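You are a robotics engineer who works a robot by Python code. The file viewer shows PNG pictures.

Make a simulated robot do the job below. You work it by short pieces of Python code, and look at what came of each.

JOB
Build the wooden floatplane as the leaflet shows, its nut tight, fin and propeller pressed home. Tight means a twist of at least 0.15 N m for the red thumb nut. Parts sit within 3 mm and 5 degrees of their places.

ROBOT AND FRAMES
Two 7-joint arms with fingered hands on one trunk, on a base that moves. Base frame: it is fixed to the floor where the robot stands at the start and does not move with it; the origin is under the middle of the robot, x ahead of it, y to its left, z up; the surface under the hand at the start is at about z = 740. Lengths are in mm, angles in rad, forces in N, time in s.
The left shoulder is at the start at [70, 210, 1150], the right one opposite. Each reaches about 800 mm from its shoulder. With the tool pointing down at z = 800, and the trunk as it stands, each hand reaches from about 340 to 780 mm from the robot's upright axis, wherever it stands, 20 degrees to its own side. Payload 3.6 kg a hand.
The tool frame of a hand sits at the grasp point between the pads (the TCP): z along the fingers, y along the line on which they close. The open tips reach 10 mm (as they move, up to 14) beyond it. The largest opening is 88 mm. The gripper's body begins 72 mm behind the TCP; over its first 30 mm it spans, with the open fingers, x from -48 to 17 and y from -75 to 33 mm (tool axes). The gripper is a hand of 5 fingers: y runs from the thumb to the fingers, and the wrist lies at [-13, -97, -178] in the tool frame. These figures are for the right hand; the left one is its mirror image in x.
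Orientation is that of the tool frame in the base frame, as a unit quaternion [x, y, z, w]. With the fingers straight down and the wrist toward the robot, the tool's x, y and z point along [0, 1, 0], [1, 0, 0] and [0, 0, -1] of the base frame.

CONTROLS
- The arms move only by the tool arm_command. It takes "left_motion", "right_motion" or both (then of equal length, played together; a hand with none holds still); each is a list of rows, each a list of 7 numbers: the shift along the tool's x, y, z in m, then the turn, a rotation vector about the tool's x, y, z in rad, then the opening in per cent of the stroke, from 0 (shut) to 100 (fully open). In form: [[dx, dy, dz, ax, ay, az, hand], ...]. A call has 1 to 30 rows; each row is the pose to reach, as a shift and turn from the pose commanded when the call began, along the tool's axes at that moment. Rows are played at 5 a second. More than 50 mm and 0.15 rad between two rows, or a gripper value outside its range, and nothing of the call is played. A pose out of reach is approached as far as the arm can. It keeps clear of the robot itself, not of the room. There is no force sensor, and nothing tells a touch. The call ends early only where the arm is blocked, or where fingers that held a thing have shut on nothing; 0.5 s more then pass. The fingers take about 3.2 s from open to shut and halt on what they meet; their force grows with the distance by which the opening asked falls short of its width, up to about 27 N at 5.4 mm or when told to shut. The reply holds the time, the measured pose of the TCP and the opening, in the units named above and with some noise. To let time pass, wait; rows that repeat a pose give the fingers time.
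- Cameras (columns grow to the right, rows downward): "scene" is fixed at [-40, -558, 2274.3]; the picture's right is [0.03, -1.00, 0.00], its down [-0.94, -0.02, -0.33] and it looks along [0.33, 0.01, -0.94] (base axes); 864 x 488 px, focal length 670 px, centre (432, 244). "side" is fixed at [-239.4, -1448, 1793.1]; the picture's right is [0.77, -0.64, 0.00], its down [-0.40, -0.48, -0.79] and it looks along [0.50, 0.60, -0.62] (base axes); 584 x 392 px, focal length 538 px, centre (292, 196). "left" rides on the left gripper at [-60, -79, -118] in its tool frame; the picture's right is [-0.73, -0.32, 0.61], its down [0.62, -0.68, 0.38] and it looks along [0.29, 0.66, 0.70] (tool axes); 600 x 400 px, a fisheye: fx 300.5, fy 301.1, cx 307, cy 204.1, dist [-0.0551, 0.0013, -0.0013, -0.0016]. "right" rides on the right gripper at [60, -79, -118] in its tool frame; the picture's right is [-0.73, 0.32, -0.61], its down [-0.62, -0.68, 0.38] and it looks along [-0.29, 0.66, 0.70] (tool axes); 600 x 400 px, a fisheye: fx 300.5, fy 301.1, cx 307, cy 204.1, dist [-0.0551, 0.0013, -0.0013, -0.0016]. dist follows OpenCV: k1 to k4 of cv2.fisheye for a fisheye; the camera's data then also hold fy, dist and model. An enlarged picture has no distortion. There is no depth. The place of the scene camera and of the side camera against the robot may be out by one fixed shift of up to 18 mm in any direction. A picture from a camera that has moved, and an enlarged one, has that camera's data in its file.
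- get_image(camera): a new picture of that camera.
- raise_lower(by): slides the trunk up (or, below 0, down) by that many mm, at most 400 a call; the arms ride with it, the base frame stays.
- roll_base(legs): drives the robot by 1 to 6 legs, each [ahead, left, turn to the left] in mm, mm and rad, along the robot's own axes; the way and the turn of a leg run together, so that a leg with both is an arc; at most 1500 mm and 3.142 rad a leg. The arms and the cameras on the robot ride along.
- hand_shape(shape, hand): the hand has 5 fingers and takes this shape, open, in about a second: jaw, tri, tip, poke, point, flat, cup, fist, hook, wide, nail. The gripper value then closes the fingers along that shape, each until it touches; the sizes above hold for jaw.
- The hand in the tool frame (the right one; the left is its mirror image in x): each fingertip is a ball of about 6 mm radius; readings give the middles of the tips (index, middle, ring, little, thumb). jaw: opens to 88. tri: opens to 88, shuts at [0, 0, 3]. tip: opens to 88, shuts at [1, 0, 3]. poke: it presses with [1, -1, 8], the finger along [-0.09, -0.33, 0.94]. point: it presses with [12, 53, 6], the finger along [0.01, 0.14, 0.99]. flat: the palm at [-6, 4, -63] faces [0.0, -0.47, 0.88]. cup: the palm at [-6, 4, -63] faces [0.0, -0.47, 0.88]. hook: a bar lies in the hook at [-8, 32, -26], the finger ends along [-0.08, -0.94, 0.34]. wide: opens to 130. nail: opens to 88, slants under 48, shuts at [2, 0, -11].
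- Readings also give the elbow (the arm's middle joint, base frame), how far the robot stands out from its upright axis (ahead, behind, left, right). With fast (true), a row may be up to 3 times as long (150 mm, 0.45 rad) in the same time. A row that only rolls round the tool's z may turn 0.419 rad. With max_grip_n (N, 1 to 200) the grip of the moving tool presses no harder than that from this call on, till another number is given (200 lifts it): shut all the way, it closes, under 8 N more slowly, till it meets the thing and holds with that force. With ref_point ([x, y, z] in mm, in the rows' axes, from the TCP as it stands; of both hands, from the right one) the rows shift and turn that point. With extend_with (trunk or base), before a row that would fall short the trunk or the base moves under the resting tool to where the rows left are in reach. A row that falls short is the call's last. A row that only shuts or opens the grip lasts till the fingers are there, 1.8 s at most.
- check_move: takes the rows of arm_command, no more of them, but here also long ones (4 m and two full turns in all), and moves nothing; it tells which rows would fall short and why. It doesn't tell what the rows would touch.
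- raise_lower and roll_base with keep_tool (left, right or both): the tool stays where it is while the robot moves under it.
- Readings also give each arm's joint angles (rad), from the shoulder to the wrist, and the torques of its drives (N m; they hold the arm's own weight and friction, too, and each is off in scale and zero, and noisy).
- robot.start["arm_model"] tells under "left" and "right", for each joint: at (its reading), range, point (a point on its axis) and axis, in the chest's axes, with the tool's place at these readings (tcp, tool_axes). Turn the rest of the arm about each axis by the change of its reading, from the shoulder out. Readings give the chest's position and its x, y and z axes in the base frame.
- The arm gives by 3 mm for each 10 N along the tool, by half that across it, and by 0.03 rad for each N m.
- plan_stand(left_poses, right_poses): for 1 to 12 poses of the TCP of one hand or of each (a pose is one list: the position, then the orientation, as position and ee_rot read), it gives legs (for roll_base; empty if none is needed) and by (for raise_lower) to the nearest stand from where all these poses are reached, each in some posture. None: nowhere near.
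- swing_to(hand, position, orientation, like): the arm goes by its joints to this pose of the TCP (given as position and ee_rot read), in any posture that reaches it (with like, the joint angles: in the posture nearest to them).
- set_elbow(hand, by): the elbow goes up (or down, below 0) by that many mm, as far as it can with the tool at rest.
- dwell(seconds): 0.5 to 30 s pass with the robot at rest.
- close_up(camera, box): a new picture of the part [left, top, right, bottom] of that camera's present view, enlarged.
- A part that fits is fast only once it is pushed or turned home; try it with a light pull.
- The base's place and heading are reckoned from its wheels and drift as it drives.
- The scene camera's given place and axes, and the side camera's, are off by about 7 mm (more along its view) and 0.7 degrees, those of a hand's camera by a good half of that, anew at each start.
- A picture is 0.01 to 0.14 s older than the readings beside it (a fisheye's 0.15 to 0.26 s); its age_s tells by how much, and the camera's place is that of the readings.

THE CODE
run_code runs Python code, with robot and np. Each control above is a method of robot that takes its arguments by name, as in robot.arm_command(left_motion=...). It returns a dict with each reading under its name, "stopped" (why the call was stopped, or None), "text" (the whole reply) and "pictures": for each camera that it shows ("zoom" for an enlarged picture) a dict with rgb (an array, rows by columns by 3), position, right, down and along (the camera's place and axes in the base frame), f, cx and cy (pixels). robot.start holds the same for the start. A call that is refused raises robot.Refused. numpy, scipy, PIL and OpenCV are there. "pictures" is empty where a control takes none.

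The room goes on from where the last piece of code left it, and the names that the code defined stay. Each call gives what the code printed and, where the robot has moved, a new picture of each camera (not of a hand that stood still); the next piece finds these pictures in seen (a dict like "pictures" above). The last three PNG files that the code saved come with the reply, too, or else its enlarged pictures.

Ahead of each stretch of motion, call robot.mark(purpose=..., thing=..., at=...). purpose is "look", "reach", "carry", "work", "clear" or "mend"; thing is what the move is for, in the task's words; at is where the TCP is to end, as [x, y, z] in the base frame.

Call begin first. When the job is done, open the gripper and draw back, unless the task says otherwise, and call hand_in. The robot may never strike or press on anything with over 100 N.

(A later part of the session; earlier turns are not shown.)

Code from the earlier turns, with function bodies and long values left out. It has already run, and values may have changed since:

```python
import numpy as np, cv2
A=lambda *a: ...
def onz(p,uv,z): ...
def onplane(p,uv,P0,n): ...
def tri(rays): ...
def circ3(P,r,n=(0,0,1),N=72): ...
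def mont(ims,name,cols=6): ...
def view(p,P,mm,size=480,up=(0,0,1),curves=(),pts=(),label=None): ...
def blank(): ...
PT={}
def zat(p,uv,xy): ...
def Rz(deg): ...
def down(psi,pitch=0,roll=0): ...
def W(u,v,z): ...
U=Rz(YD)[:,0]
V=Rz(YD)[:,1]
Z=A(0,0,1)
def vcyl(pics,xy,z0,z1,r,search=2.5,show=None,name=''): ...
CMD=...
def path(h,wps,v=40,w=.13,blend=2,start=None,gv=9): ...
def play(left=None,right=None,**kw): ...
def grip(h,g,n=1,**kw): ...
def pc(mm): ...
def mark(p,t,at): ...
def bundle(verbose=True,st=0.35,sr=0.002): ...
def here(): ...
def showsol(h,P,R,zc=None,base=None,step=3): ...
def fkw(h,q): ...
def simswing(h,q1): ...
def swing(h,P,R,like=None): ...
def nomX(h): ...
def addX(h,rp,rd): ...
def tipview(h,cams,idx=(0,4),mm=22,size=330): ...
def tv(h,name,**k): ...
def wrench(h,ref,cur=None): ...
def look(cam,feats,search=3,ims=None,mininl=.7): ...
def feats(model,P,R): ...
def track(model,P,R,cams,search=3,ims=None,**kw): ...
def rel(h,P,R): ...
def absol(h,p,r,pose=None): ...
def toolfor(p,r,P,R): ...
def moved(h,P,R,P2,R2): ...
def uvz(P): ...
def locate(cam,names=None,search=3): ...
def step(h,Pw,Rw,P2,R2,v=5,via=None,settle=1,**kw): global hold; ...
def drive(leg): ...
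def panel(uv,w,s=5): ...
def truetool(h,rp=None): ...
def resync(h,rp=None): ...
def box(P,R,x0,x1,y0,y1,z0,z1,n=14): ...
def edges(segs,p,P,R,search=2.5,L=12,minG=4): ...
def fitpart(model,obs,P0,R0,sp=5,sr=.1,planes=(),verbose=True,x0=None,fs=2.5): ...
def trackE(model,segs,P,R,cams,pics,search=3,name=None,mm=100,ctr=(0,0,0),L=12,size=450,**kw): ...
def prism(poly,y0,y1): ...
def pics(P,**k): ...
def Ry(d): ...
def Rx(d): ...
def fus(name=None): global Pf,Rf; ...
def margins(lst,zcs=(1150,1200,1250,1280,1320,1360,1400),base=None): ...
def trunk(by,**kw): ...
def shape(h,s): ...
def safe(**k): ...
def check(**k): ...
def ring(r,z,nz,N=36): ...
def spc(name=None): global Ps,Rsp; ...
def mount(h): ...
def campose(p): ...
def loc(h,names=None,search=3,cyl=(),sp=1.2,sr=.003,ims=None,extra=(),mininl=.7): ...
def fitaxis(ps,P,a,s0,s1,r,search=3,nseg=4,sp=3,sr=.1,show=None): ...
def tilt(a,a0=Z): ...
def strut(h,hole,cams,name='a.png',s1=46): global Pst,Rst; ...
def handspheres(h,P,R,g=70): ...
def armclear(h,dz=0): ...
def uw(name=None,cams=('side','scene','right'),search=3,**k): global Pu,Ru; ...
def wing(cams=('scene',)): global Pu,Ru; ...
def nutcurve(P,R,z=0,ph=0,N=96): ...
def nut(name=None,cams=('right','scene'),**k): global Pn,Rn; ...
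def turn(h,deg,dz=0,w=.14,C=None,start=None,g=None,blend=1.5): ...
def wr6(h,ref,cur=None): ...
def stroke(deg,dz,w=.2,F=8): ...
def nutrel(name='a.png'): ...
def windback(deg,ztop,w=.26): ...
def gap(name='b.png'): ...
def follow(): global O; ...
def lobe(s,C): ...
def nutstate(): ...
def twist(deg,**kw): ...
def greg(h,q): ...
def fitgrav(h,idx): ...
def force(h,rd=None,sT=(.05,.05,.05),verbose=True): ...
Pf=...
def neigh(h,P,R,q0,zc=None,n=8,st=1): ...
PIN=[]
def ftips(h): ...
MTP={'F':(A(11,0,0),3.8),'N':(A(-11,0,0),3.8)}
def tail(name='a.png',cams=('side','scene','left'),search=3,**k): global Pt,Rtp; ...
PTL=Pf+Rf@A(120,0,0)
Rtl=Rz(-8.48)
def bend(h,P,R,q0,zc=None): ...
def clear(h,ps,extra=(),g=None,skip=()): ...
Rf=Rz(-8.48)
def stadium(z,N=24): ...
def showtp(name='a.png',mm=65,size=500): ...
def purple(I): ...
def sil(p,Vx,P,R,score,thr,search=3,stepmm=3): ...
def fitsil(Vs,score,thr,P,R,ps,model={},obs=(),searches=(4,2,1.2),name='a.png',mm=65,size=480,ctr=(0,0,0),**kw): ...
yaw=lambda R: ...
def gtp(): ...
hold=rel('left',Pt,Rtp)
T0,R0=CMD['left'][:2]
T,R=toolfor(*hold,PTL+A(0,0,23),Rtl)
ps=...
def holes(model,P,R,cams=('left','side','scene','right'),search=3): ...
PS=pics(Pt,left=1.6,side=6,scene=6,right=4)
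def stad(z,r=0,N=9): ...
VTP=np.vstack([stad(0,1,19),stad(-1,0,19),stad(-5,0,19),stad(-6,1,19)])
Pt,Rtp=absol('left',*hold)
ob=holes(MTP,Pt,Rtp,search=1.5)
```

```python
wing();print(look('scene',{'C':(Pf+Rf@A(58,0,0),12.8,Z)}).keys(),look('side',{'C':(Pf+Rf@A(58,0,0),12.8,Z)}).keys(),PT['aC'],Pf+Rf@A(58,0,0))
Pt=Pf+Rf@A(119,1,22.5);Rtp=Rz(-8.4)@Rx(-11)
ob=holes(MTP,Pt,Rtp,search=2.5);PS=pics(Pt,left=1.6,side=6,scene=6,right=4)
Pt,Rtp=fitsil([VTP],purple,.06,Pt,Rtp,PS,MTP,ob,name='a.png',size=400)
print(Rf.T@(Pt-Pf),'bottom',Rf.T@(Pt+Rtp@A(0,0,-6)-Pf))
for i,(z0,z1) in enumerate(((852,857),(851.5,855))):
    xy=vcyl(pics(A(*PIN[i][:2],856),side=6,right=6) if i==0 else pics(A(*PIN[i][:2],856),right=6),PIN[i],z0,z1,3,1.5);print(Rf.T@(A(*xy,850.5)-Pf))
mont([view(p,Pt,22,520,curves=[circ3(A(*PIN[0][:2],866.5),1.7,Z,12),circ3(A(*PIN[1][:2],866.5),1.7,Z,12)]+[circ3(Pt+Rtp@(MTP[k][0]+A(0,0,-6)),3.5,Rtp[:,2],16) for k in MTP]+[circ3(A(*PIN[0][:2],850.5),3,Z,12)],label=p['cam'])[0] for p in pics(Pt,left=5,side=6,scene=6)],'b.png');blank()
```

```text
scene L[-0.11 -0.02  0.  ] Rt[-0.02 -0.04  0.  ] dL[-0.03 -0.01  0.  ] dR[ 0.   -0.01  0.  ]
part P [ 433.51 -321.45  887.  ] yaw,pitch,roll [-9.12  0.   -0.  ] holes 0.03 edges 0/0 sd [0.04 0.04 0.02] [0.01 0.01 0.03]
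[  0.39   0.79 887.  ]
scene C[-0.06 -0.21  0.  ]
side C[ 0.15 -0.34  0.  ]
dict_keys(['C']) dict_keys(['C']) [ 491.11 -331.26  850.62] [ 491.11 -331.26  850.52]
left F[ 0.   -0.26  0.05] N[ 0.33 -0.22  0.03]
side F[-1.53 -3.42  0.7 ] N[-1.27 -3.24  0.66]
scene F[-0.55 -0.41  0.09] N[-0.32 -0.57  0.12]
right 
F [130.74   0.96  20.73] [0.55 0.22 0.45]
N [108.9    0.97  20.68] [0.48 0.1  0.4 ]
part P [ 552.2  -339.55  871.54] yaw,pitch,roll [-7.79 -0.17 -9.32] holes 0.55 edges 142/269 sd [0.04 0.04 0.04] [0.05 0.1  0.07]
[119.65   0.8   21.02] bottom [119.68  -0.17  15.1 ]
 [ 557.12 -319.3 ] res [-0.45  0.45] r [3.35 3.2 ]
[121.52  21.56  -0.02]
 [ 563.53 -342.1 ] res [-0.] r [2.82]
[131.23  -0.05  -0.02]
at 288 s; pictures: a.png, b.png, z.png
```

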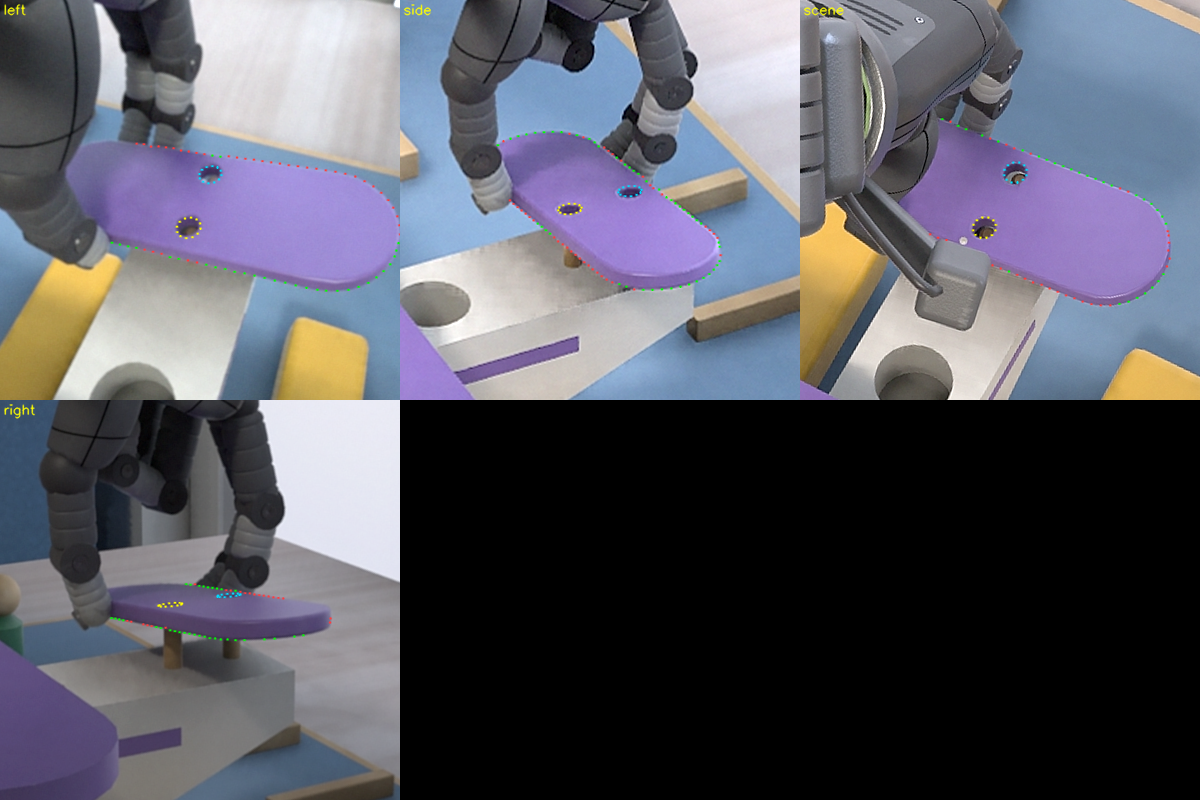

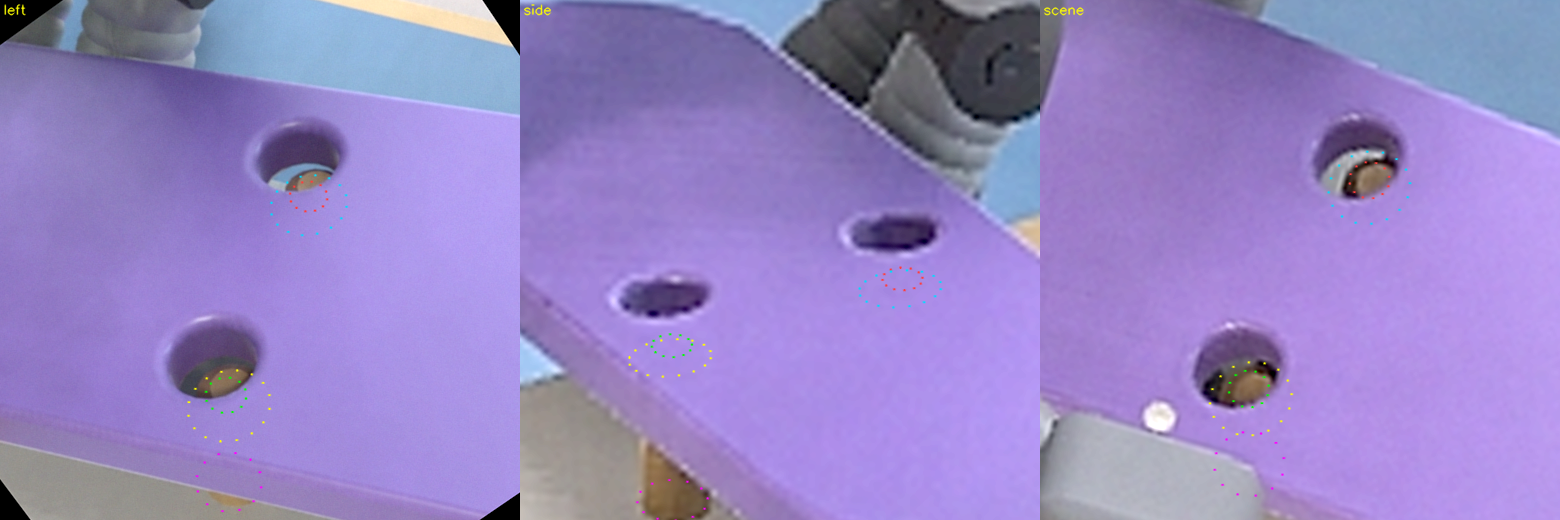

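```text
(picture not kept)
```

```python
B=Pt+Rtp@A(0,0,-5.5);R2=Rz(-8.2);P2=B+Rf@A(.4,-.85,.2)+R2@A(0,0,5.5)
Pt,Rtp=step('left',Pt,Rtp,P2,R2,v=2);force('left')
loc('left',['head','aC','hoF','hoN'],search=4,sp=1);Pt,Rtp=absol('left',*hold)
def tpcheck():
    global Pt,Rtp
    ob=holes(MTP,Pt,Rtp,('left','scene','side'),search=2.5);PS=pics(Pt,left=1.6,side=6,scene=6,right=4)
    Pt,Rtp=fitsil([VTP],purple,.06,Pt,Rtp,PS,MTP,ob,name=None,searches=(6,4,2,1.2))
    print(Rf.T@(Pt-Pf),'bottom',Rf.T@(Pt+Rtp@A(0,0,-6)-Pf))
    mont([view(p,Pt,22 if p['cam']!='right' else 35,400,label=p['cam'])[0] for p in pics(Pt,left=5,side=6,scene=6,right=6)],'b.png');blank()
tpcheck()
```

```text
left P [ 558.19 -311.83  869.25] ypr [-9.35 -3.77  7.43] err [ 2.23  0.95 -2.39] [ 0.3   0.02 -0.13] w 35.2 q [ 1.64  0.99 -2.09  1.87  0.81 -0.91  1.17] zc 1180.7 t 289.7
on left hand: F(u,v,z) [ 0.12 -1.42 -0.23] T [ 0.01 -0.    0.02] sd [0.68 0.38 0.92 0.04]
left loc [ 0.46 -0.2  -0.26] [-0.05  0.01  0.  ] res 0.0 head aC
left F[-2.47 -0.91  0.  ] N[-1.88 -0.35  0.  ]
scene F[-2.6   0.06  0.  ] N[-2.27  0.32  0.  ]
side N[-3.46 -3.21  0.  ]
F [129.39  -1.67  20.59] [0.48 0.48]
N [108.86  -0.56  17.94] [0.56 0.38 0.2 ]
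part P [ 552.46 -340.78  867.44] yaw,pitch,roll [-9.13 -0.92  6.11] holes 0.93 edges 124/253 sd [0.05 0.04 0.06] [0.07 0.13 0.08]
[120.08  -0.37  16.92] bottom [120.19   0.27  10.95]
at 290 s; pictures: scene, left, side, b.png, z.png
```

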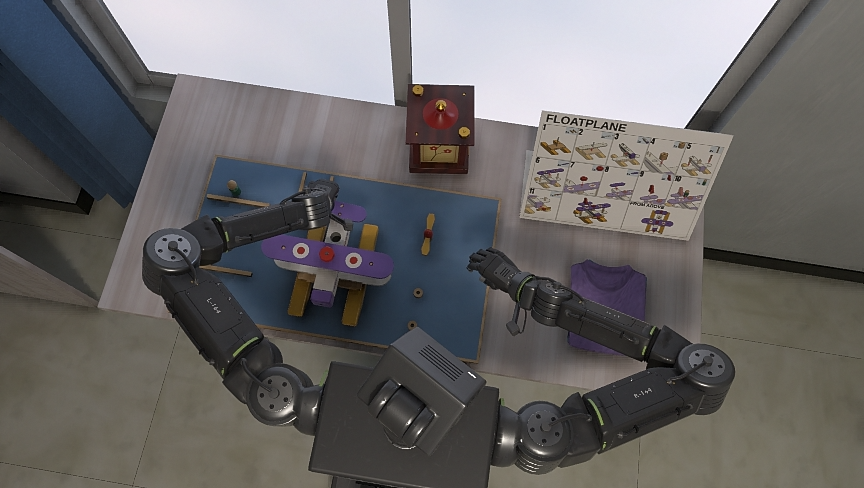

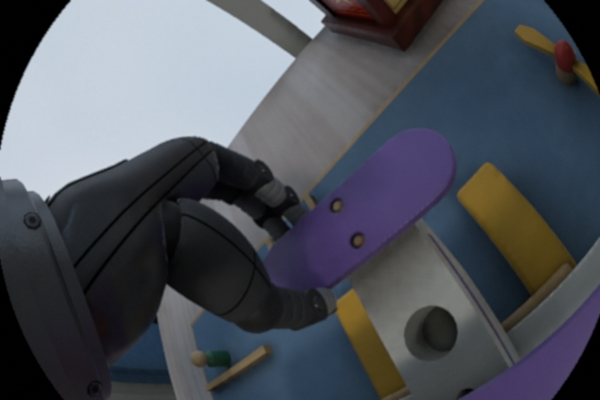

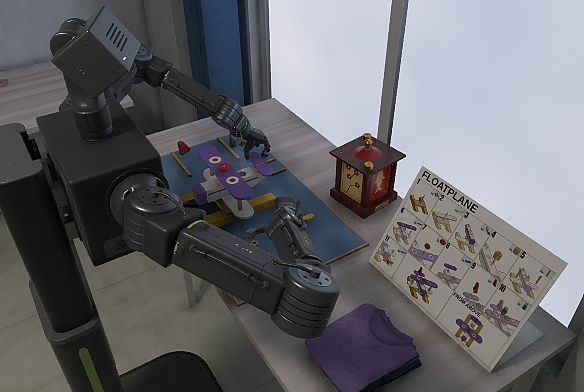

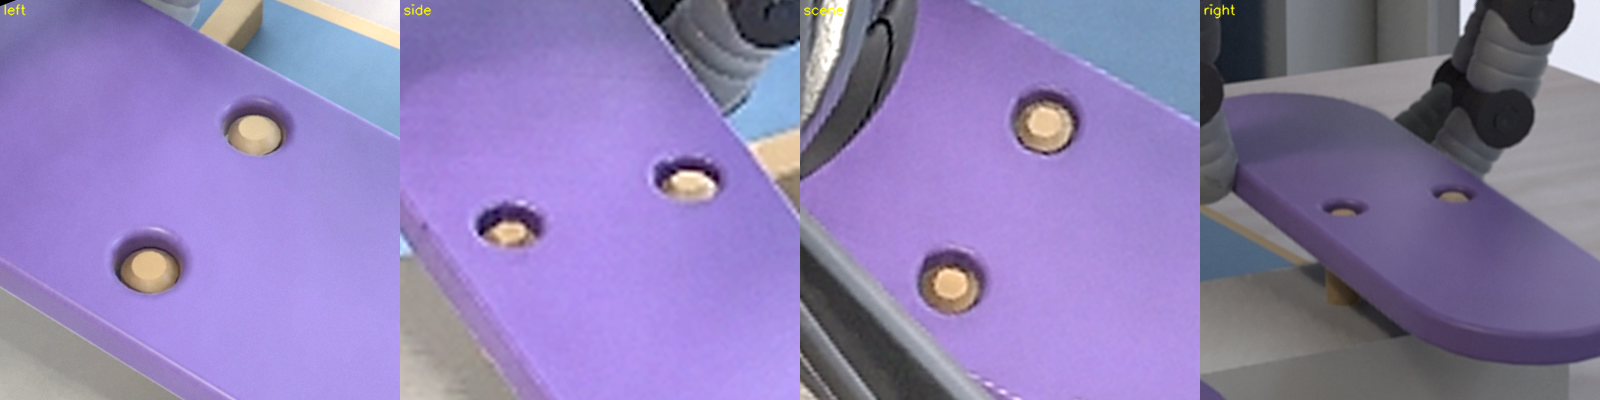

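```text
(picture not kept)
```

```python
T,R=CMD['left'][:2];D=Rf@Rx(-8)@Rf.T;C=Pt+A(0,0,-3)
T2=C+Rf@Rx(-6.1)@Rf.T@(T-C)+A(0,0,-6.3)+V*.3
ps=path('left',[(T2+A(0,0,5),D@R,None,2),(T2,D@R,None,2.5)])
play(left=ps+[ps[-1]]);force('left');Pt=PTL+A(0,0,4.5);Rtp=Rtl
tpcheck()
```

```text
left P [ 557.49 -312.23  859.05] ypr [-9.83 -3.7  -0.48] err [ 0.94 -0.12 -3.01] [ 0.47  0.05 -0.11] w 35.0 q [ 1.61  1.04 -2.07  1.83  0.88 -0.76  1.13] zc 1180.7 t 291.3
on left hand: F(u,v,z) [-0.23 -0.39  0.5 ] T [-0.01  0.02  0.  ] sd [0.74 0.43 0.98 0.04]
left F[2.93 0.24 0.  ]
scene 
side N[1.68 2.23 0.  ]
part P [ 551.9  -340.32  864.07] yaw,pitch,roll [-9.16  0.38 -1.93] holes 1.03 edges 112/215 sd [0.05 0.06 0.04] [0.05 0.11 0.07]
[119.46  -0.01  13.55] bottom [119.42  -0.21   7.55]
at 291 s; pictures: scene, left, side, b.png, z.png
```

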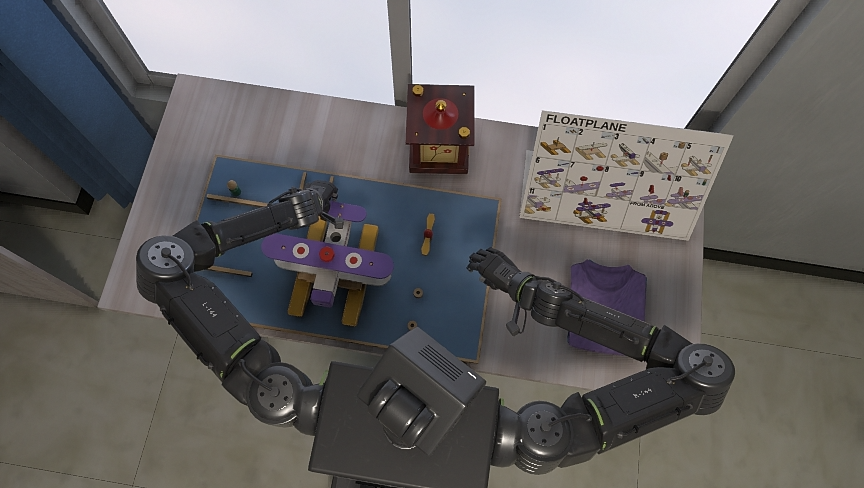

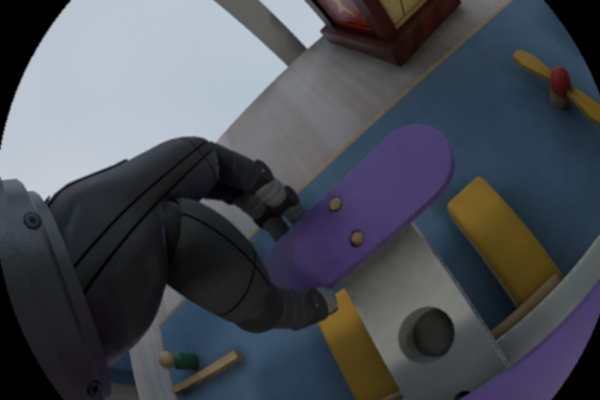

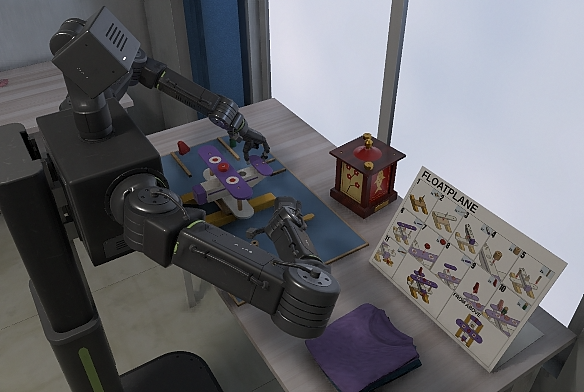

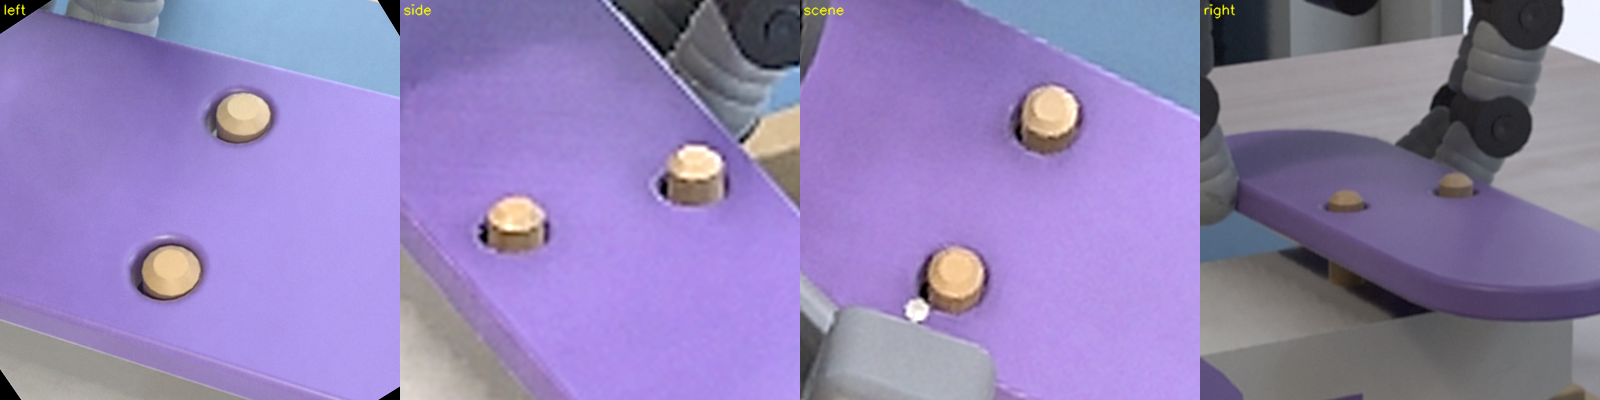

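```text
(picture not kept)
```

```python
T,R=CMD['left'][:2];T2=T+A(0,0,-3)+U*.3-V*.3
play(left=path('left',[(T2,None,None,2)]))
mark('clear','tailplane',T2+A(0,0,30))
grip('left',pc(56));play(left=path('left',[(T2+A(0,0,34)+V*8,None,None,12)]))
Pt=PTL.copy();Rtp=Rtl;PS=pics(Pt,side=6,scene=6,right=4)
Pt,Rtp=fitsil([VTP],purple,.06,Pt,Rtp,PS,name='a.png',size=400);print(Rf.T@(Pt-Pf))
F0=A(484,14,780);print(PT['fin'])
mont([view(p,F0,50,450,label=p['cam'])[0] for p in pics(F0,side=6,scene=6,right=6,left=4)],'b.png');blank()
```

```text
left P [ 557.1  -311.42  856.75] ypr [-9.76 -3.62 -0.55] err [ 0.29  1.02 -2.31] [ 0.38 -0.02 -0.03] w 33.9 q [ 1.6   1.03 -2.07  1.82  0.87 -0.75  1.13] zc 1180.7 t 292.5
left P [ 557.3  -311.33  856.45] ypr [-9.83 -3.63 -0.39] err [ 0.49  1.12 -2.61] [ 0.54 -0.04 -0.11] w 57.4 q [ 1.6   1.03 -2.07  1.82  0.87 -0.75  1.13] zc 1180.7 t 294.3
left P [ 558.22 -304.23  890.05] ypr [-9.83 -3.63 -0.39] err [ 0.35  0.29 -3.01] [ 0.54 -0.04 -0.11] w 57.4 q [ 1.67  1.08 -2.05  1.86  0.96 -0.8   1.04] zc 1180.7 t 295.7
part P [ 552.96 -340.43  856.65] yaw,pitch,roll [-9.85 -1.7  -0.01] holes None edges 178/253 sd [0.04 0.05 0.04] [0.04 0.09 0.05]
[120.53   0.04   6.13]
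[483.76  14.49 765.  ]
at 296 s; pictures: scene, left, side, a.png, b.png, z.png
```

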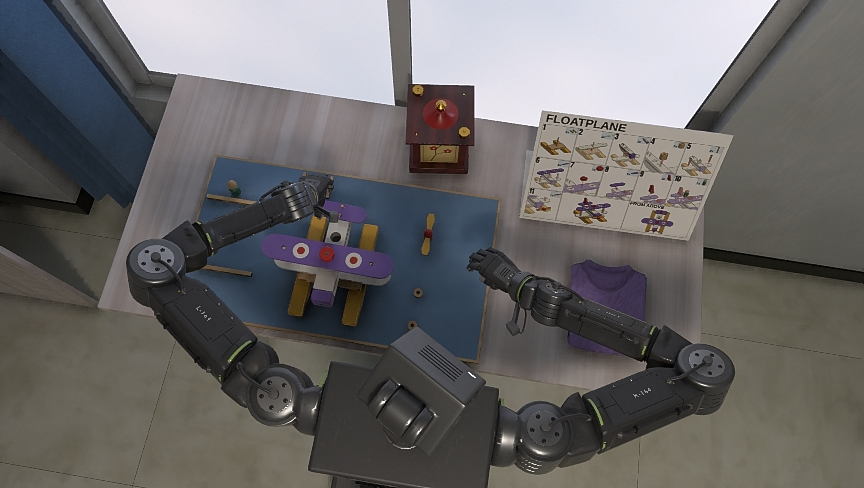

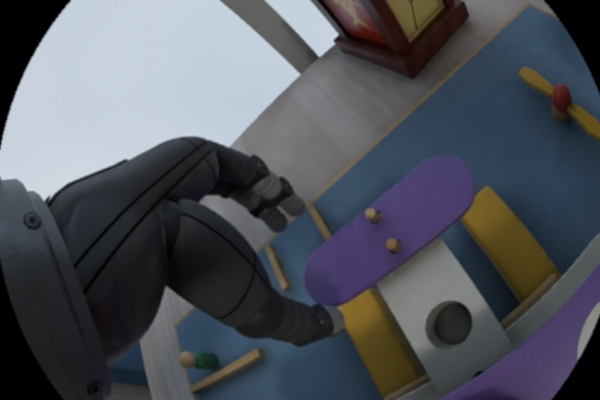

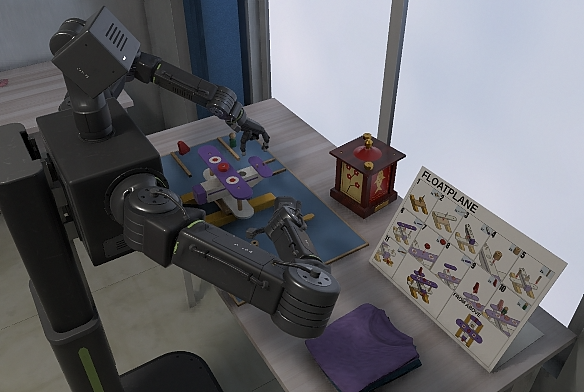

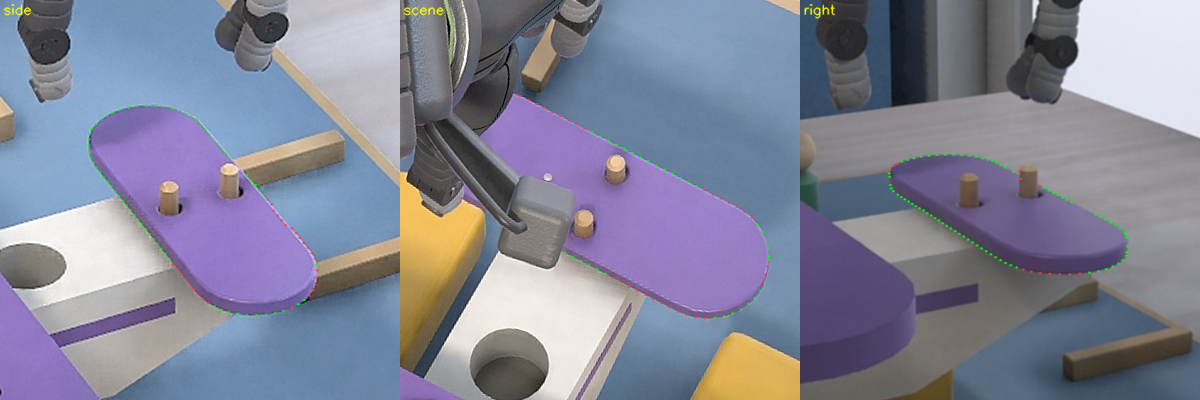

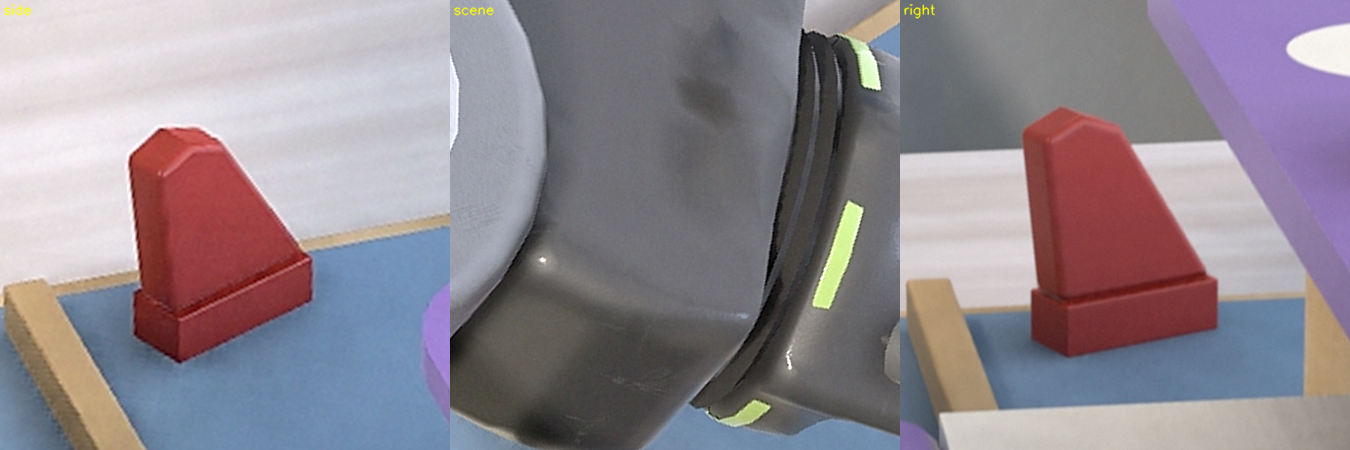

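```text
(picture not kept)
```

```python
vs,vr=[view(p,F0,50,450)[1] for p in pics(F0,side=6,right=6)]
for v,pts in((vs,[(135,335),(181,361),(312,302)]),(vr,[(131,338),(169,357),(317,327)])):
    a,b,c=[onz(v,q,753.3) for q in pts];print((a+c)/2,np.linalg.norm(a-b),np.linalg.norm(c-b),np.degrees(np.arctan2(*(c-b)[1::-1])))
a,b,c=[onz(vs,q,753.3) for q in [(135,335),(181,361),(312,302)]]
Pn=(a+c)/2;Rn=Rz(180+np.degrees(np.arctan2(*(c-b)[1::-1])))
for v,pts in((vs,[(177,308),(158,176),(190,148),(220,148),(305,254)]),(vr,[(158,297),(147,143),(183,120),(222,128),(305,273)])):
    print([(Rn.T@(onplane(v,q,Pn+Rn@A(0,5.6,0),Rn[:,1])-Pn))[[0,2]].round(1).tolist() for q in pts])
print(zat(vs,(180,319),b),uvz(Pn))
Gn=Pn+Rn@A(6,0,35);Ln=PTL+Rf@A(6,0,35)
margins([('pick106','left',Gn,down(106)),('pick-74','left',Gn,down(-74)),('place-98','left',Ln,down(-98.5)),('place81','left',Ln,down(81.5))],zcs=(1120,1150,1180,1220,1260,1300))
print('pick106');showsol('left',Gn,down(106));print('hover');showsol('left',Gn+A(0,0,60),down(106));print('place-98');showsol('left',Ln,down(-98.5))
```

```text
[485.11  16.89 753.3 ] 14.825080737344143 38.09127112291164 13.441163161007546
[485.25  18.6  753.3 ] 15.966009041350873 39.4752559550602 15.937043844825165
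[[18.1, 13.0], [23.3, 49.5], [14.2, 53.2], [5.7, 49.8], [-19.0, 12.2]]
[[20.6, 13.8], [23.1, 49.2], [14.1, 53.1], [4.3, 50.0], [-17.3, 13.4]]
[468.7    5.49 764.42] [  6.79 342.97 753.3 ]
pick106     0.25  0.26  0.27  0.29  0.33  0.41
pick-74     0.02 -1.00 -1.00 -1.00 -1.00 -1.00
place-98    0.33  0.37  0.39  0.41  0.43  0.43
place81     0.03  0.04  0.04  0.07  0.11  0.11
pick106
  br 0 [ 1.09  1.2  -1.63  1.27  0.98 -1.41  2.26] m 0.01 elbow [190. 487. -66.]
  br 0 [ 1.4   1.16 -2.08  1.27  1.14 -1.3   2.33] m 0.12 elbow [208. 484. -39.]
  br 0 [ 1.61  1.08 -2.45  1.27  1.29 -1.18  2.38] m 0.12 elbow [228. 475. -16.]
  br 0 [ 1.55  0.16  2.33  1.27 -2.72 -0.46  1.38] m 0.14 elbow [366. 283. -26.]
  br 0 [ 1.45  0.09  2.17  1.27 -2.36 -0.54  1.16] m 0.24 elbow [367. 263. -51.]
  br 0 [ 1.35  0.03  2.01  1.27 -2.08 -0.64  1.02] m 0.18 elbow [363. 247. -79.]
  br 0 [ 1.24 -0.01  1.84  1.27 -1.86 -0.75  0.94] m 0.14 elbow [ 355.  236. -108.]
  br 0 [ 1.12 -0.04  1.67  1.27 -1.67 -0.88  0.91] m 0.11 elbow [ 342.  230. -137.]
  br 0 [ 0.99 -0.04  1.49  1.27 -1.5  -1.01  0.9 ] m 0.11 elbow [ 327.  230. -166.]
  br 0 [ 0.88 -0.02  1.32  1.27 -1.34 -1.13  0.93] m 0.13 elbow [ 308.  235. -191.]
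  br 0 [ 0.76  0.02  1.15  1.27 -1.19 -1.25  0.97] m 0.16 elbow [ 287.  246. -213.]
  br 0 [ 0.65  0.08  0.98  1.27 -1.04 -1.37  1.02] m 0.05 elbow [ 265.  261. -231.]
  br 1 [ 1.09  1.2  -1.63  1.27 -2.16  1.41 -0.88] m 0.01 elbow [190. 487. -66.]
  br 1 [ 1.4   1.16 -2.08  1.27 -2.01  1.3  -0.81] m 0.12 elbow [208. 484. -39.]
  br 1 [ 1.61  1.08 -2.45  1.27 -1.85  1.18 -0.77] m 0.12 elbow [228. 475. -16.]
  br 1 [ 1.63  0.26  2.49  1.27 -0.01  0.44 -1.48] m 0.08 elbow [360. 307.  -5.]
  br 1 [ 1.55  0.16  2.33  1.27  0.42  0.46 -1.77] m 0.23 elbow [366. 283. -26.]
  br 1 [ 1.45  0.09  2.17  1.27  0.78  0.54 -1.99] m 0.24 elbow [367. 263. -51.]
  br 1 [ 1.35  0.03  2.01  1.27  1.06  0.64 -2.13] m 0.18 elbow [363. 247. -79.]
  br 1 [ 1.24 -0.01  1.84  1.27  1.29  0.75 -2.2 ] m 0.14 elbow [ 355.  236. -108.]
  br 1 [ 1.12 -0.04  1.67  1.27  1.48  0.88 -2.24] m 0.11 elbow [ 342.  230. -137.]
  br 1 [ 0.99 -0.04  1.49  1.27  1.64  1.01 -2.24] m 0.11 elbow [ 327.  230. -166.]
  br 1 [ 0.88 -0.02  1.32  1.27  1.8   1.13 -2.22] m 0.13 elbow [ 308.  235. -191.]
  br 1 [ 0.76  0.02  1.15  1.27  1.95  1.25 -2.18] m 0.16 elbow [ 287.  246. -213.]
  br 1 [ 0.65  0.08  0.98  1.27  2.1   1.37 -2.12] m 0.05 elbow [ 265.  261. -231.]
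hover
  br 0 [ 1.7   1.23 -2.27  1.41  1.17 -1.4   2.3 ] m 0.02 elbow [191. 494.  -3.]
  br 0 [ 1.86  0.3   2.53  1.41  2.82 -0.47  1.81] m 0.03 elbow [351. 317.  60.]
  br 0 [ 1.64  0.08  2.19  1.41 -2.49 -0.52  1.13] m 0.23 elbow [372. 259.   5.]
  br 0 [ 1.53  0.01  2.03  1.41 -2.18 -0.62  0.95] m 0.16 elbow [373. 241. -26.]
  br 0 [ 1.41 -0.04  1.87  1.41 -1.95 -0.75  0.85] m 0.11 elbow [369. 227. -59.]
  br 0 [ 1.28 -0.07  1.7   1.41 -1.75 -0.88  0.8 ] m 0.08 elbow [361. 220. -93.]
  br 0 [ 1.15 -0.07  1.53  1.41 -1.59 -1.02  0.78] m 0.08 elbow [ 348.  218. -126.]
  br 0 [ 1.01 -0.06  1.36  1.41 -1.43 -1.16  0.79] m 0.09 elbow [ 332.  223. -157.]
  br 0 [ 0.89 -0.02  1.19  1.41 -1.29 -1.29  0.82] m 0.12 elbow [ 312.  234. -185.]
  br 1 [ 1.7   1.23 -2.27  1.41 -1.97  1.4  -0.84] m 0.02 elbow [191. 494.  -3.]
  br 1 [ 1.86  0.3   2.53  1.41 -0.32  0.47 -1.34] m 0.03 elbow [351. 317.  60.]
  br 1 [ 1.78  0.19  2.39  1.41  0.12  0.45 -1.65] m 0.18 elbow [363. 290.  40.]
  br 1 [ 1.68  0.1   2.24  1.41  0.53  0.5  -1.93] m 0.25 elbow [370. 266.  15.]
  br 1 [ 1.57  0.03  2.09  1.41  0.86  0.59 -2.14] m 0.18 elbow [373. 246. -15.]
  br 1 [ 1.45 -0.03  1.92  1.41  1.12  0.7  -2.27] m 0.12 elbow [371. 231. -47.]
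  br 1 [ 1.32 -0.06  1.76  1.41  1.33  0.83 -2.33] m 0.09 elbow [364. 222. -81.]
  br 1 [ 1.19 -0.08  1.58  1.41  1.5   0.97 -2.36] m 0.07 elbow [ 353.  218. -115.]
  br 1 [ 1.06 -0.07  1.41  1.41  1.66  1.11 -2.36] m 0.08 elbow [ 338.  221. -147.]
  br 1 [ 0.93 -0.03  1.24  1.41  1.81  1.25 -2.34] m 0.12 elbow [ 319.  229. -177.]
  br 1 [ 0.81  0.02  1.08  1.41  1.95  1.38 -2.29] m 0.03 elbow [ 298.  244. -202.]
place-98
  br 0 [ 0.99  0.8  -0.96  1.28  1.76 -1.41 -1.28] m 0.00 elbow [ 270.  415. -112.]
  br 0 [ 1.15  0.85 -1.25  1.28  1.93 -1.29 -1.32] m 0.12 elbow [274. 425. -82.]
  br 0 [ 1.34  0.87 -1.56  1.28  2.12 -1.18 -1.38] m 0.24 elbow [281. 429. -50.]
  br 0 [ 1.52  0.86 -1.87  1.28  2.32 -1.07 -1.46] m 0.34 elbow [289. 426. -19.]
  br 0 [ 1.69  0.8  -2.16  1.28  2.55 -0.99 -1.58] m 0.32 elbow [298. 416.  11.]
  br 0 [ 1.81  0.72 -2.42  1.28  2.79 -0.93 -1.71] m 0.07 elbow [308. 401.  37.]
  br 1 [ 0.99  0.8  -0.96  1.28 -1.38  1.41  1.86] m 0.00 elbow [ 270.  415. -112.]
  br 1 [ 1.15  0.85 -1.25  1.28 -1.21  1.29  1.82] m 0.12 elbow [274. 425. -82.]
  br 1 [ 1.34  0.87 -1.56  1.28 -1.02  1.18  1.76] m 0.24 elbow [281. 429. -50.]
  br 1 [ 1.52  0.86 -1.87  1.28 -0.82  1.07  1.68] m 0.34 elbow [289. 426. -19.]
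  br 1 [ 1.69  0.8  -2.16  1.28 -0.6   0.99  1.57] m 0.40 elbow [298. 416.  11.]
  br 1 [ 1.81  0.72 -2.42  1.28 -0.35  0.93  1.43] m 0.15 elbow [308. 401.  37.]
  br 1 [ 1.83 -0.14  2.46  1.28  1.38  1.41  0.57] m 0.00 elbow [369. 187.  57.]
at 296 s; pictures: 2312_zoom.png, 2314_zoom.png
```

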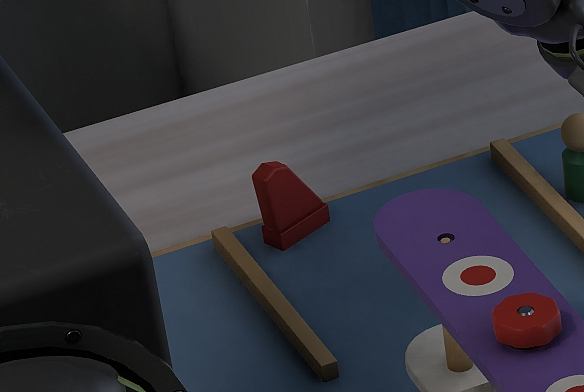

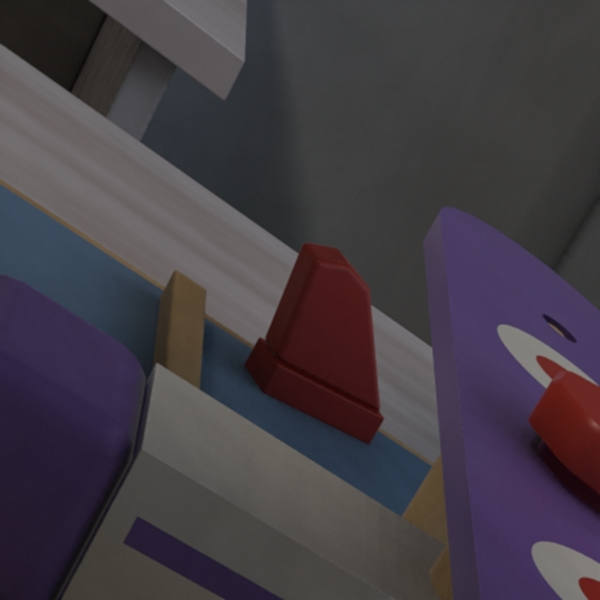

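```python
Gp=A(638.7,-58.9,795);Lp=PT['aC']+A(0,0,25);zs=(1180,1220,1240,1260,1280,1300)
margins([('pil%d'%a,'left',Gp,down(a)) for a in(-10,20,40,60,80,100)]+[('cock%d'%a,'left',Lp,down(a)) for a in(-100,-70,-40,-10,20,50,80)],zcs=zs)
margins([('prop','left',A(533.2,-543.2,783),down(-97.6))],zcs=zs)
for zc in(1240,1270):
    print(zc);showsol('left',Gn+A(0,0,50),down(104.5),zc=zc,step=4)
```

```text
pil-10      0.71  0.47 -1.00 -1.00 -1.00 -1.00
pil20       0.86  0.81  0.71  0.58  0.36 -1.00
pil40       0.68  0.75  0.73  0.60  0.40 -1.00
pil60       0.51  0.57  0.58  0.39 -1.00 -1.00
pil80       0.37 -1.00 -1.00 -1.00 -1.00 -1.00
pil100     -1.00 -1.00 -1.00 -1.00 -1.00 -1.00
cock-100    0.50  0.54  0.56  0.57  0.56  0.56
cock-70     0.68  0.75  0.79  0.83  0.86  0.87
cock-40     0.48  0.55  0.59  0.63  0.68  0.73
cock-10     0.36  0.43  0.47  0.52  0.57  0.61
cock20      0.19  0.21  0.22  0.24  0.25  0.27
cock50      0.09  0.09  0.10  0.11  0.11  0.12
cock80      0.05  0.05  0.06  0.07  0.09  0.10
prop        0.56  0.49  0.45  0.40  0.34  0.24
1240
  br 0 [ 1.06  1.19 -1.62  1.26  0.97 -1.38  2.25] m 0.03 elbow [190. 486. -70.]
  br 0 [ 1.44  1.13 -2.2   1.26  1.17 -1.23  2.34] m 0.18 elbow [215. 480. -36.]
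  br 0 [ 1.55  0.2   2.39  1.26 -2.85 -0.42  1.45] m 0.01 elbow [364. 291. -26.]
  br 0 [ 1.43  0.09  2.18  1.26 -2.34 -0.51  1.13] m 0.24 elbow [365. 264. -58.]
  br 0 [ 1.29  0.01  1.96  1.26 -1.98 -0.65  0.96] m 0.16 elbow [359. 243. -95.]
  br 0 [ 1.14 -0.03  1.73  1.26 -1.7  -0.81  0.89] m 0.12 elbow [ 344.  232. -133.]
  br 0 [ 0.98 -0.04  1.5   1.26 -1.48 -0.98  0.89] m 0.11 elbow [ 323.  230. -170.]
  br 0 [ 0.82 -0.01  1.26  1.26 -1.27 -1.15  0.93] m 0.14 elbow [ 298.  238. -203.]
  br 0 [ 0.67  0.06  1.04  1.26 -1.07 -1.3   1.  ] m 0.11 elbow [ 269.  256. -229.]
  br 1 [ 1.06  1.19 -1.62  1.26 -2.18  1.38 -0.89] m 0.03 elbow [190. 486. -70.]
  br 1 [ 1.44  1.13 -2.2   1.26 -1.97  1.23 -0.8 ] m 0.18 elbow [215. 480. -36.]
  br 1 [ 1.63  0.29  2.55  1.26 -0.16  0.42 -1.38] m 0.02 elbow [357. 316.  -6.]
  br 1 [ 1.53  0.17  2.34  1.26  0.43  0.44 -1.79] m 0.23 elbow [365. 284. -33.]
  br 1 [ 1.4   0.07  2.13  1.26  0.9   0.54 -2.07] m 0.22 elbow [364. 258. -67.]
  br 1 [ 1.25  0.    1.9   1.26  1.24  0.69 -2.21] m 0.15 elbow [ 356.  240. -104.]
  br 1 [ 1.1  -0.03  1.67  1.26  1.5   0.86 -2.25] m 0.12 elbow [ 340.  231. -143.]
  br 1 [ 0.94 -0.03  1.44  1.26  1.72  1.02 -2.25] m 0.12 elbow [ 317.  231. -179.]
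  br 1 [ 0.78  0.01  1.21  1.26  1.92  1.19 -2.2 ] m 0.16 elbow [ 291.  242. -210.]
  br 1 [ 0.64  0.08  0.98  1.26  2.12  1.34 -2.12] m 0.07 elbow [ 261.  261. -234.]
1270
  br 0 [ 0.73  1.11 -1.19  1.17  0.8  -1.41  2.18] m 0.00 elbow [ 184.  474. -113.]
  br 0 [ 1.07  1.12 -1.73  1.17  1.01 -1.29  2.28] m 0.13 elbow [205. 476. -80.]
  br 0 [ 1.37  1.06 -2.23  1.17  1.21 -1.15  2.36] m 0.27 elbow [230. 469. -51.]
  br 0 [ 1.46  0.22  2.41  1.17 -2.86 -0.43  1.5 ] m 0.00 elbow [359. 297. -53.]
  br 0 [ 1.35  0.12  2.2   1.17 -2.36 -0.51  1.21] m 0.27 elbow [358. 271. -82.]
  br 0 [ 1.22  0.04  1.97  1.17 -1.99 -0.64  1.04] m 0.19 elbow [ 350.  252. -115.]
  br 0 [ 1.08 -0.    1.74  1.17 -1.71 -0.8   0.97] m 0.15 elbow [ 335.  241. -150.]
  br 0 [ 0.93 -0.01  1.5   1.17 -1.48 -0.95  0.97] m 0.14 elbow [ 314.  239. -182.]
  br 0 [ 0.78  0.02  1.27  1.17 -1.27 -1.11  1.01] m 0.17 elbow [ 289.  246. -211.]
  br 0 [ 0.64  0.08  1.04  1.17 -1.06 -1.25  1.07] m 0.16 elbow [ 261.  262. -234.]
  br 0 [ 0.52  0.17  0.82  1.17 -0.85 -1.38  1.17] m 0.03 elbow [ 234.  285. -249.]
  br 1 [ 0.73  1.11 -1.19  1.17 -2.34  1.41 -0.96] m 0.00 elbow [ 184.  474. -113.]
  br 1 [ 1.07  1.12 -1.73  1.17 -2.13  1.29 -0.86] m 0.13 elbow [205. 476. -80.]
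  br 1 [ 1.37  1.06 -2.23  1.17 -1.93  1.15 -0.79] m 0.27 elbow [230. 469. -51.]
  br 1 [ 1.51  0.27  2.52  1.17 -0.    0.42 -1.45] m 0.05 elbow [356. 311. -40.]
  br 1 [ 1.41  0.16  2.31  1.17  0.55  0.47 -1.8 ] m 0.26 elbow [360. 283. -67.]
  br 1 [ 1.29  0.07  2.08  1.17  0.98  0.58 -2.03] m 0.22 elbow [355. 260. -98.]
  br 1 [ 1.15  0.02  1.85  1.17  1.3   0.72 -2.14] m 0.17 elbow [ 344.  245. -132.]
  br 1 [ 1.   -0.01  1.62  1.17  1.55  0.87 -2.18] m 0.14 elbow [ 325.  239. -166.]
  br 1 [ 0.85  0.    1.38  1.17  1.77  1.03 -2.16] m 0.15 elbow [ 302.  241. -198.]
  br 1 [ 0.71  0.05  1.15  1.17  1.98  1.18 -2.11] m 0.20 elbow [ 275.  253. -224.]
  br 1 [ 0.58  0.12  0.93  1.17  2.18  1.32 -2.02] m 0.10 elbow [ 247.  273. -243.]
at 296 s; pictures: none, as the robot has not moved
```

```python
Pn=A(485.1,17.,753.3);Rn=Rz(194.5)
def gfin(): return Pn+Rn@A(5,0,30),down(yaw(Rn)-90)
G,Rg=gfin();mark('reach','fin',G)
CMD['left'][0]=CMD['left'][0]+A(.3,.3,-2)
trunk(85)
T,R=CMD['left'][:2];H=G+A(0,0,46)
ps=path('left',[(W(85,200,925),down(45),pc(45),40),(H+A(0,0,14),down(100),pc(36),36),(H,Rg,pc(36),12)],w=.14)
clear('left',ps);safe(left=ps+[ps[-1]])
loc('left',search=4);loc('right',search=4)
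FB=A([(x,y,z) for x in(-20,20) for y in(-8,8) for z in(0,11.5)]);FP=A([(x,y,z) for x,z in[(19.5,11.5),(23.2,49.4),(14.1,53.2),(5,50),(-18.5,11.5)] for y in(-6,6)])
def fincurves(P,R): return [box(P,R,-20,20,-8,8,0,11.5),P+np.vstack([np.linspace(FP[i],FP[(i+2)%10],10) for i in range(10)])@R.T]
mont([view(p,Pn+A(0,0,25),45,480,curves=fincurves(Pn,Rn),label=p['cam'])[0] for p in pics(Pn+A(0,0,25),left=3,side=6,scene=6)],'a.png');blank()
```

```text
left P [ 558.32 -303.93  975.95] ypr [-9.83 -3.63 -0.39] err [ 0.15  0.29 -0.11] [ 0.54 -0.04 -0.11] w 57.4 q [ 1.7   1.08 -2.08  1.86  0.97 -0.79  1.05] zc 1264.4 t 297.4
right P [ 388.42 -652.34 1015.25] ypr [49.61 24.95  0.41] err [-0.8  -1.11 -1.08] [ 0.11  0.11 -0.04] w 20.4 q [ 1.35  1.16 -1.85  2.31  0.43 -0.29  0.83] zc 1264.4 t 297.4
clear {}
check 18 every row is in reach
left P [480.14  16.9  830.35] ypr [104.2    0.17   0.44] err [-0.12  1.15  1.05] [ 0.06  0.47 -0.3 ] w 35.2 q [ 1.24  1.09 -2.03  1.15  1.12 -1.19  2.32] zc 1264.1 t 301.9
left sees no marks
right loc [ 0.44  0.21 -0.14] [-0.02 -0.    0.02] res 0.32 head hoF hoN uL uR udL udR
at 302 s; pictures: scene, right, left, side, a.png, z.png
```

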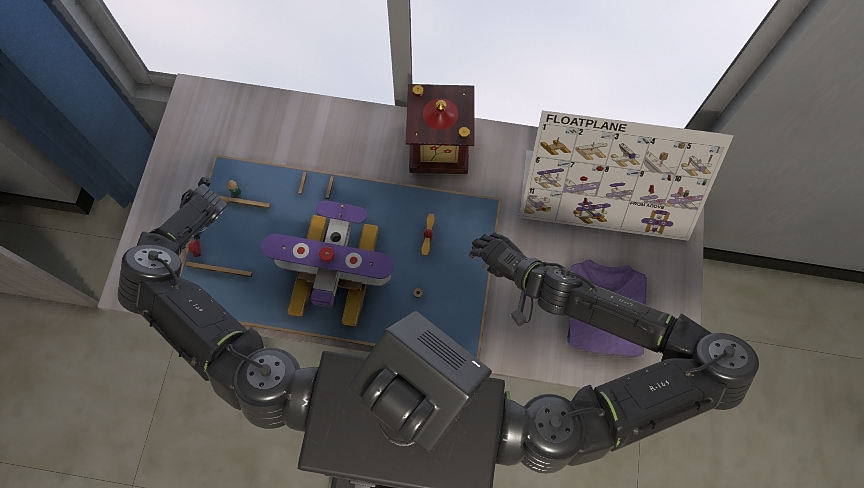

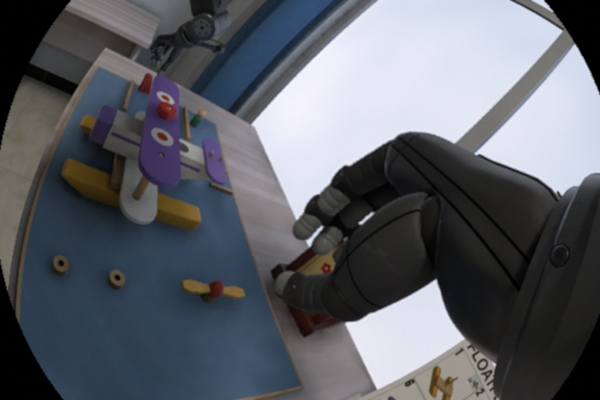

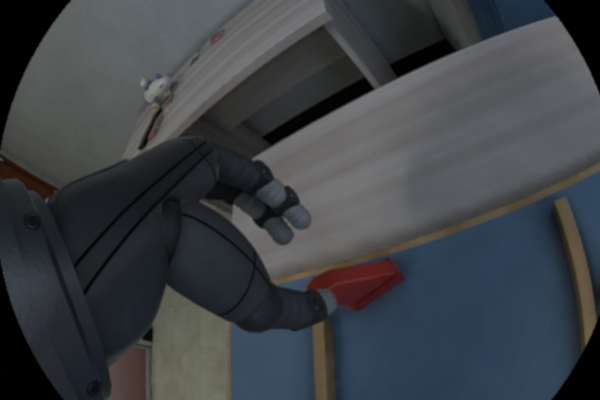

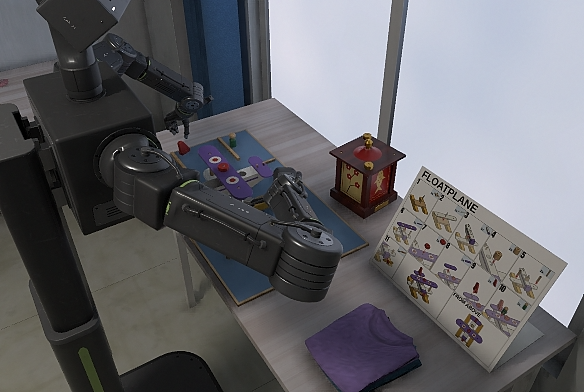

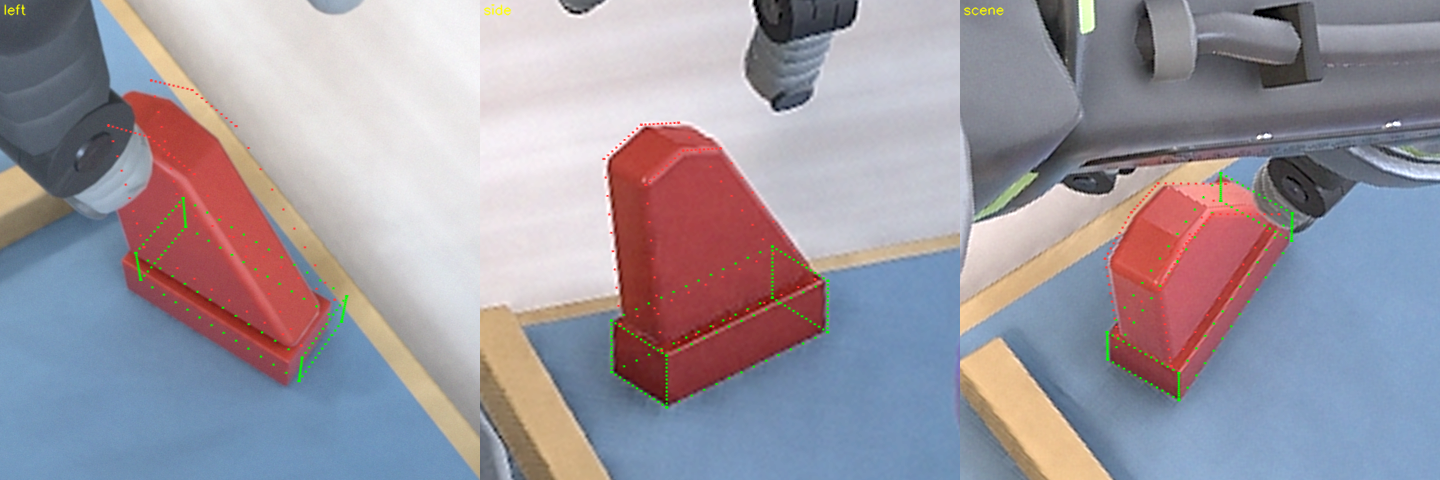

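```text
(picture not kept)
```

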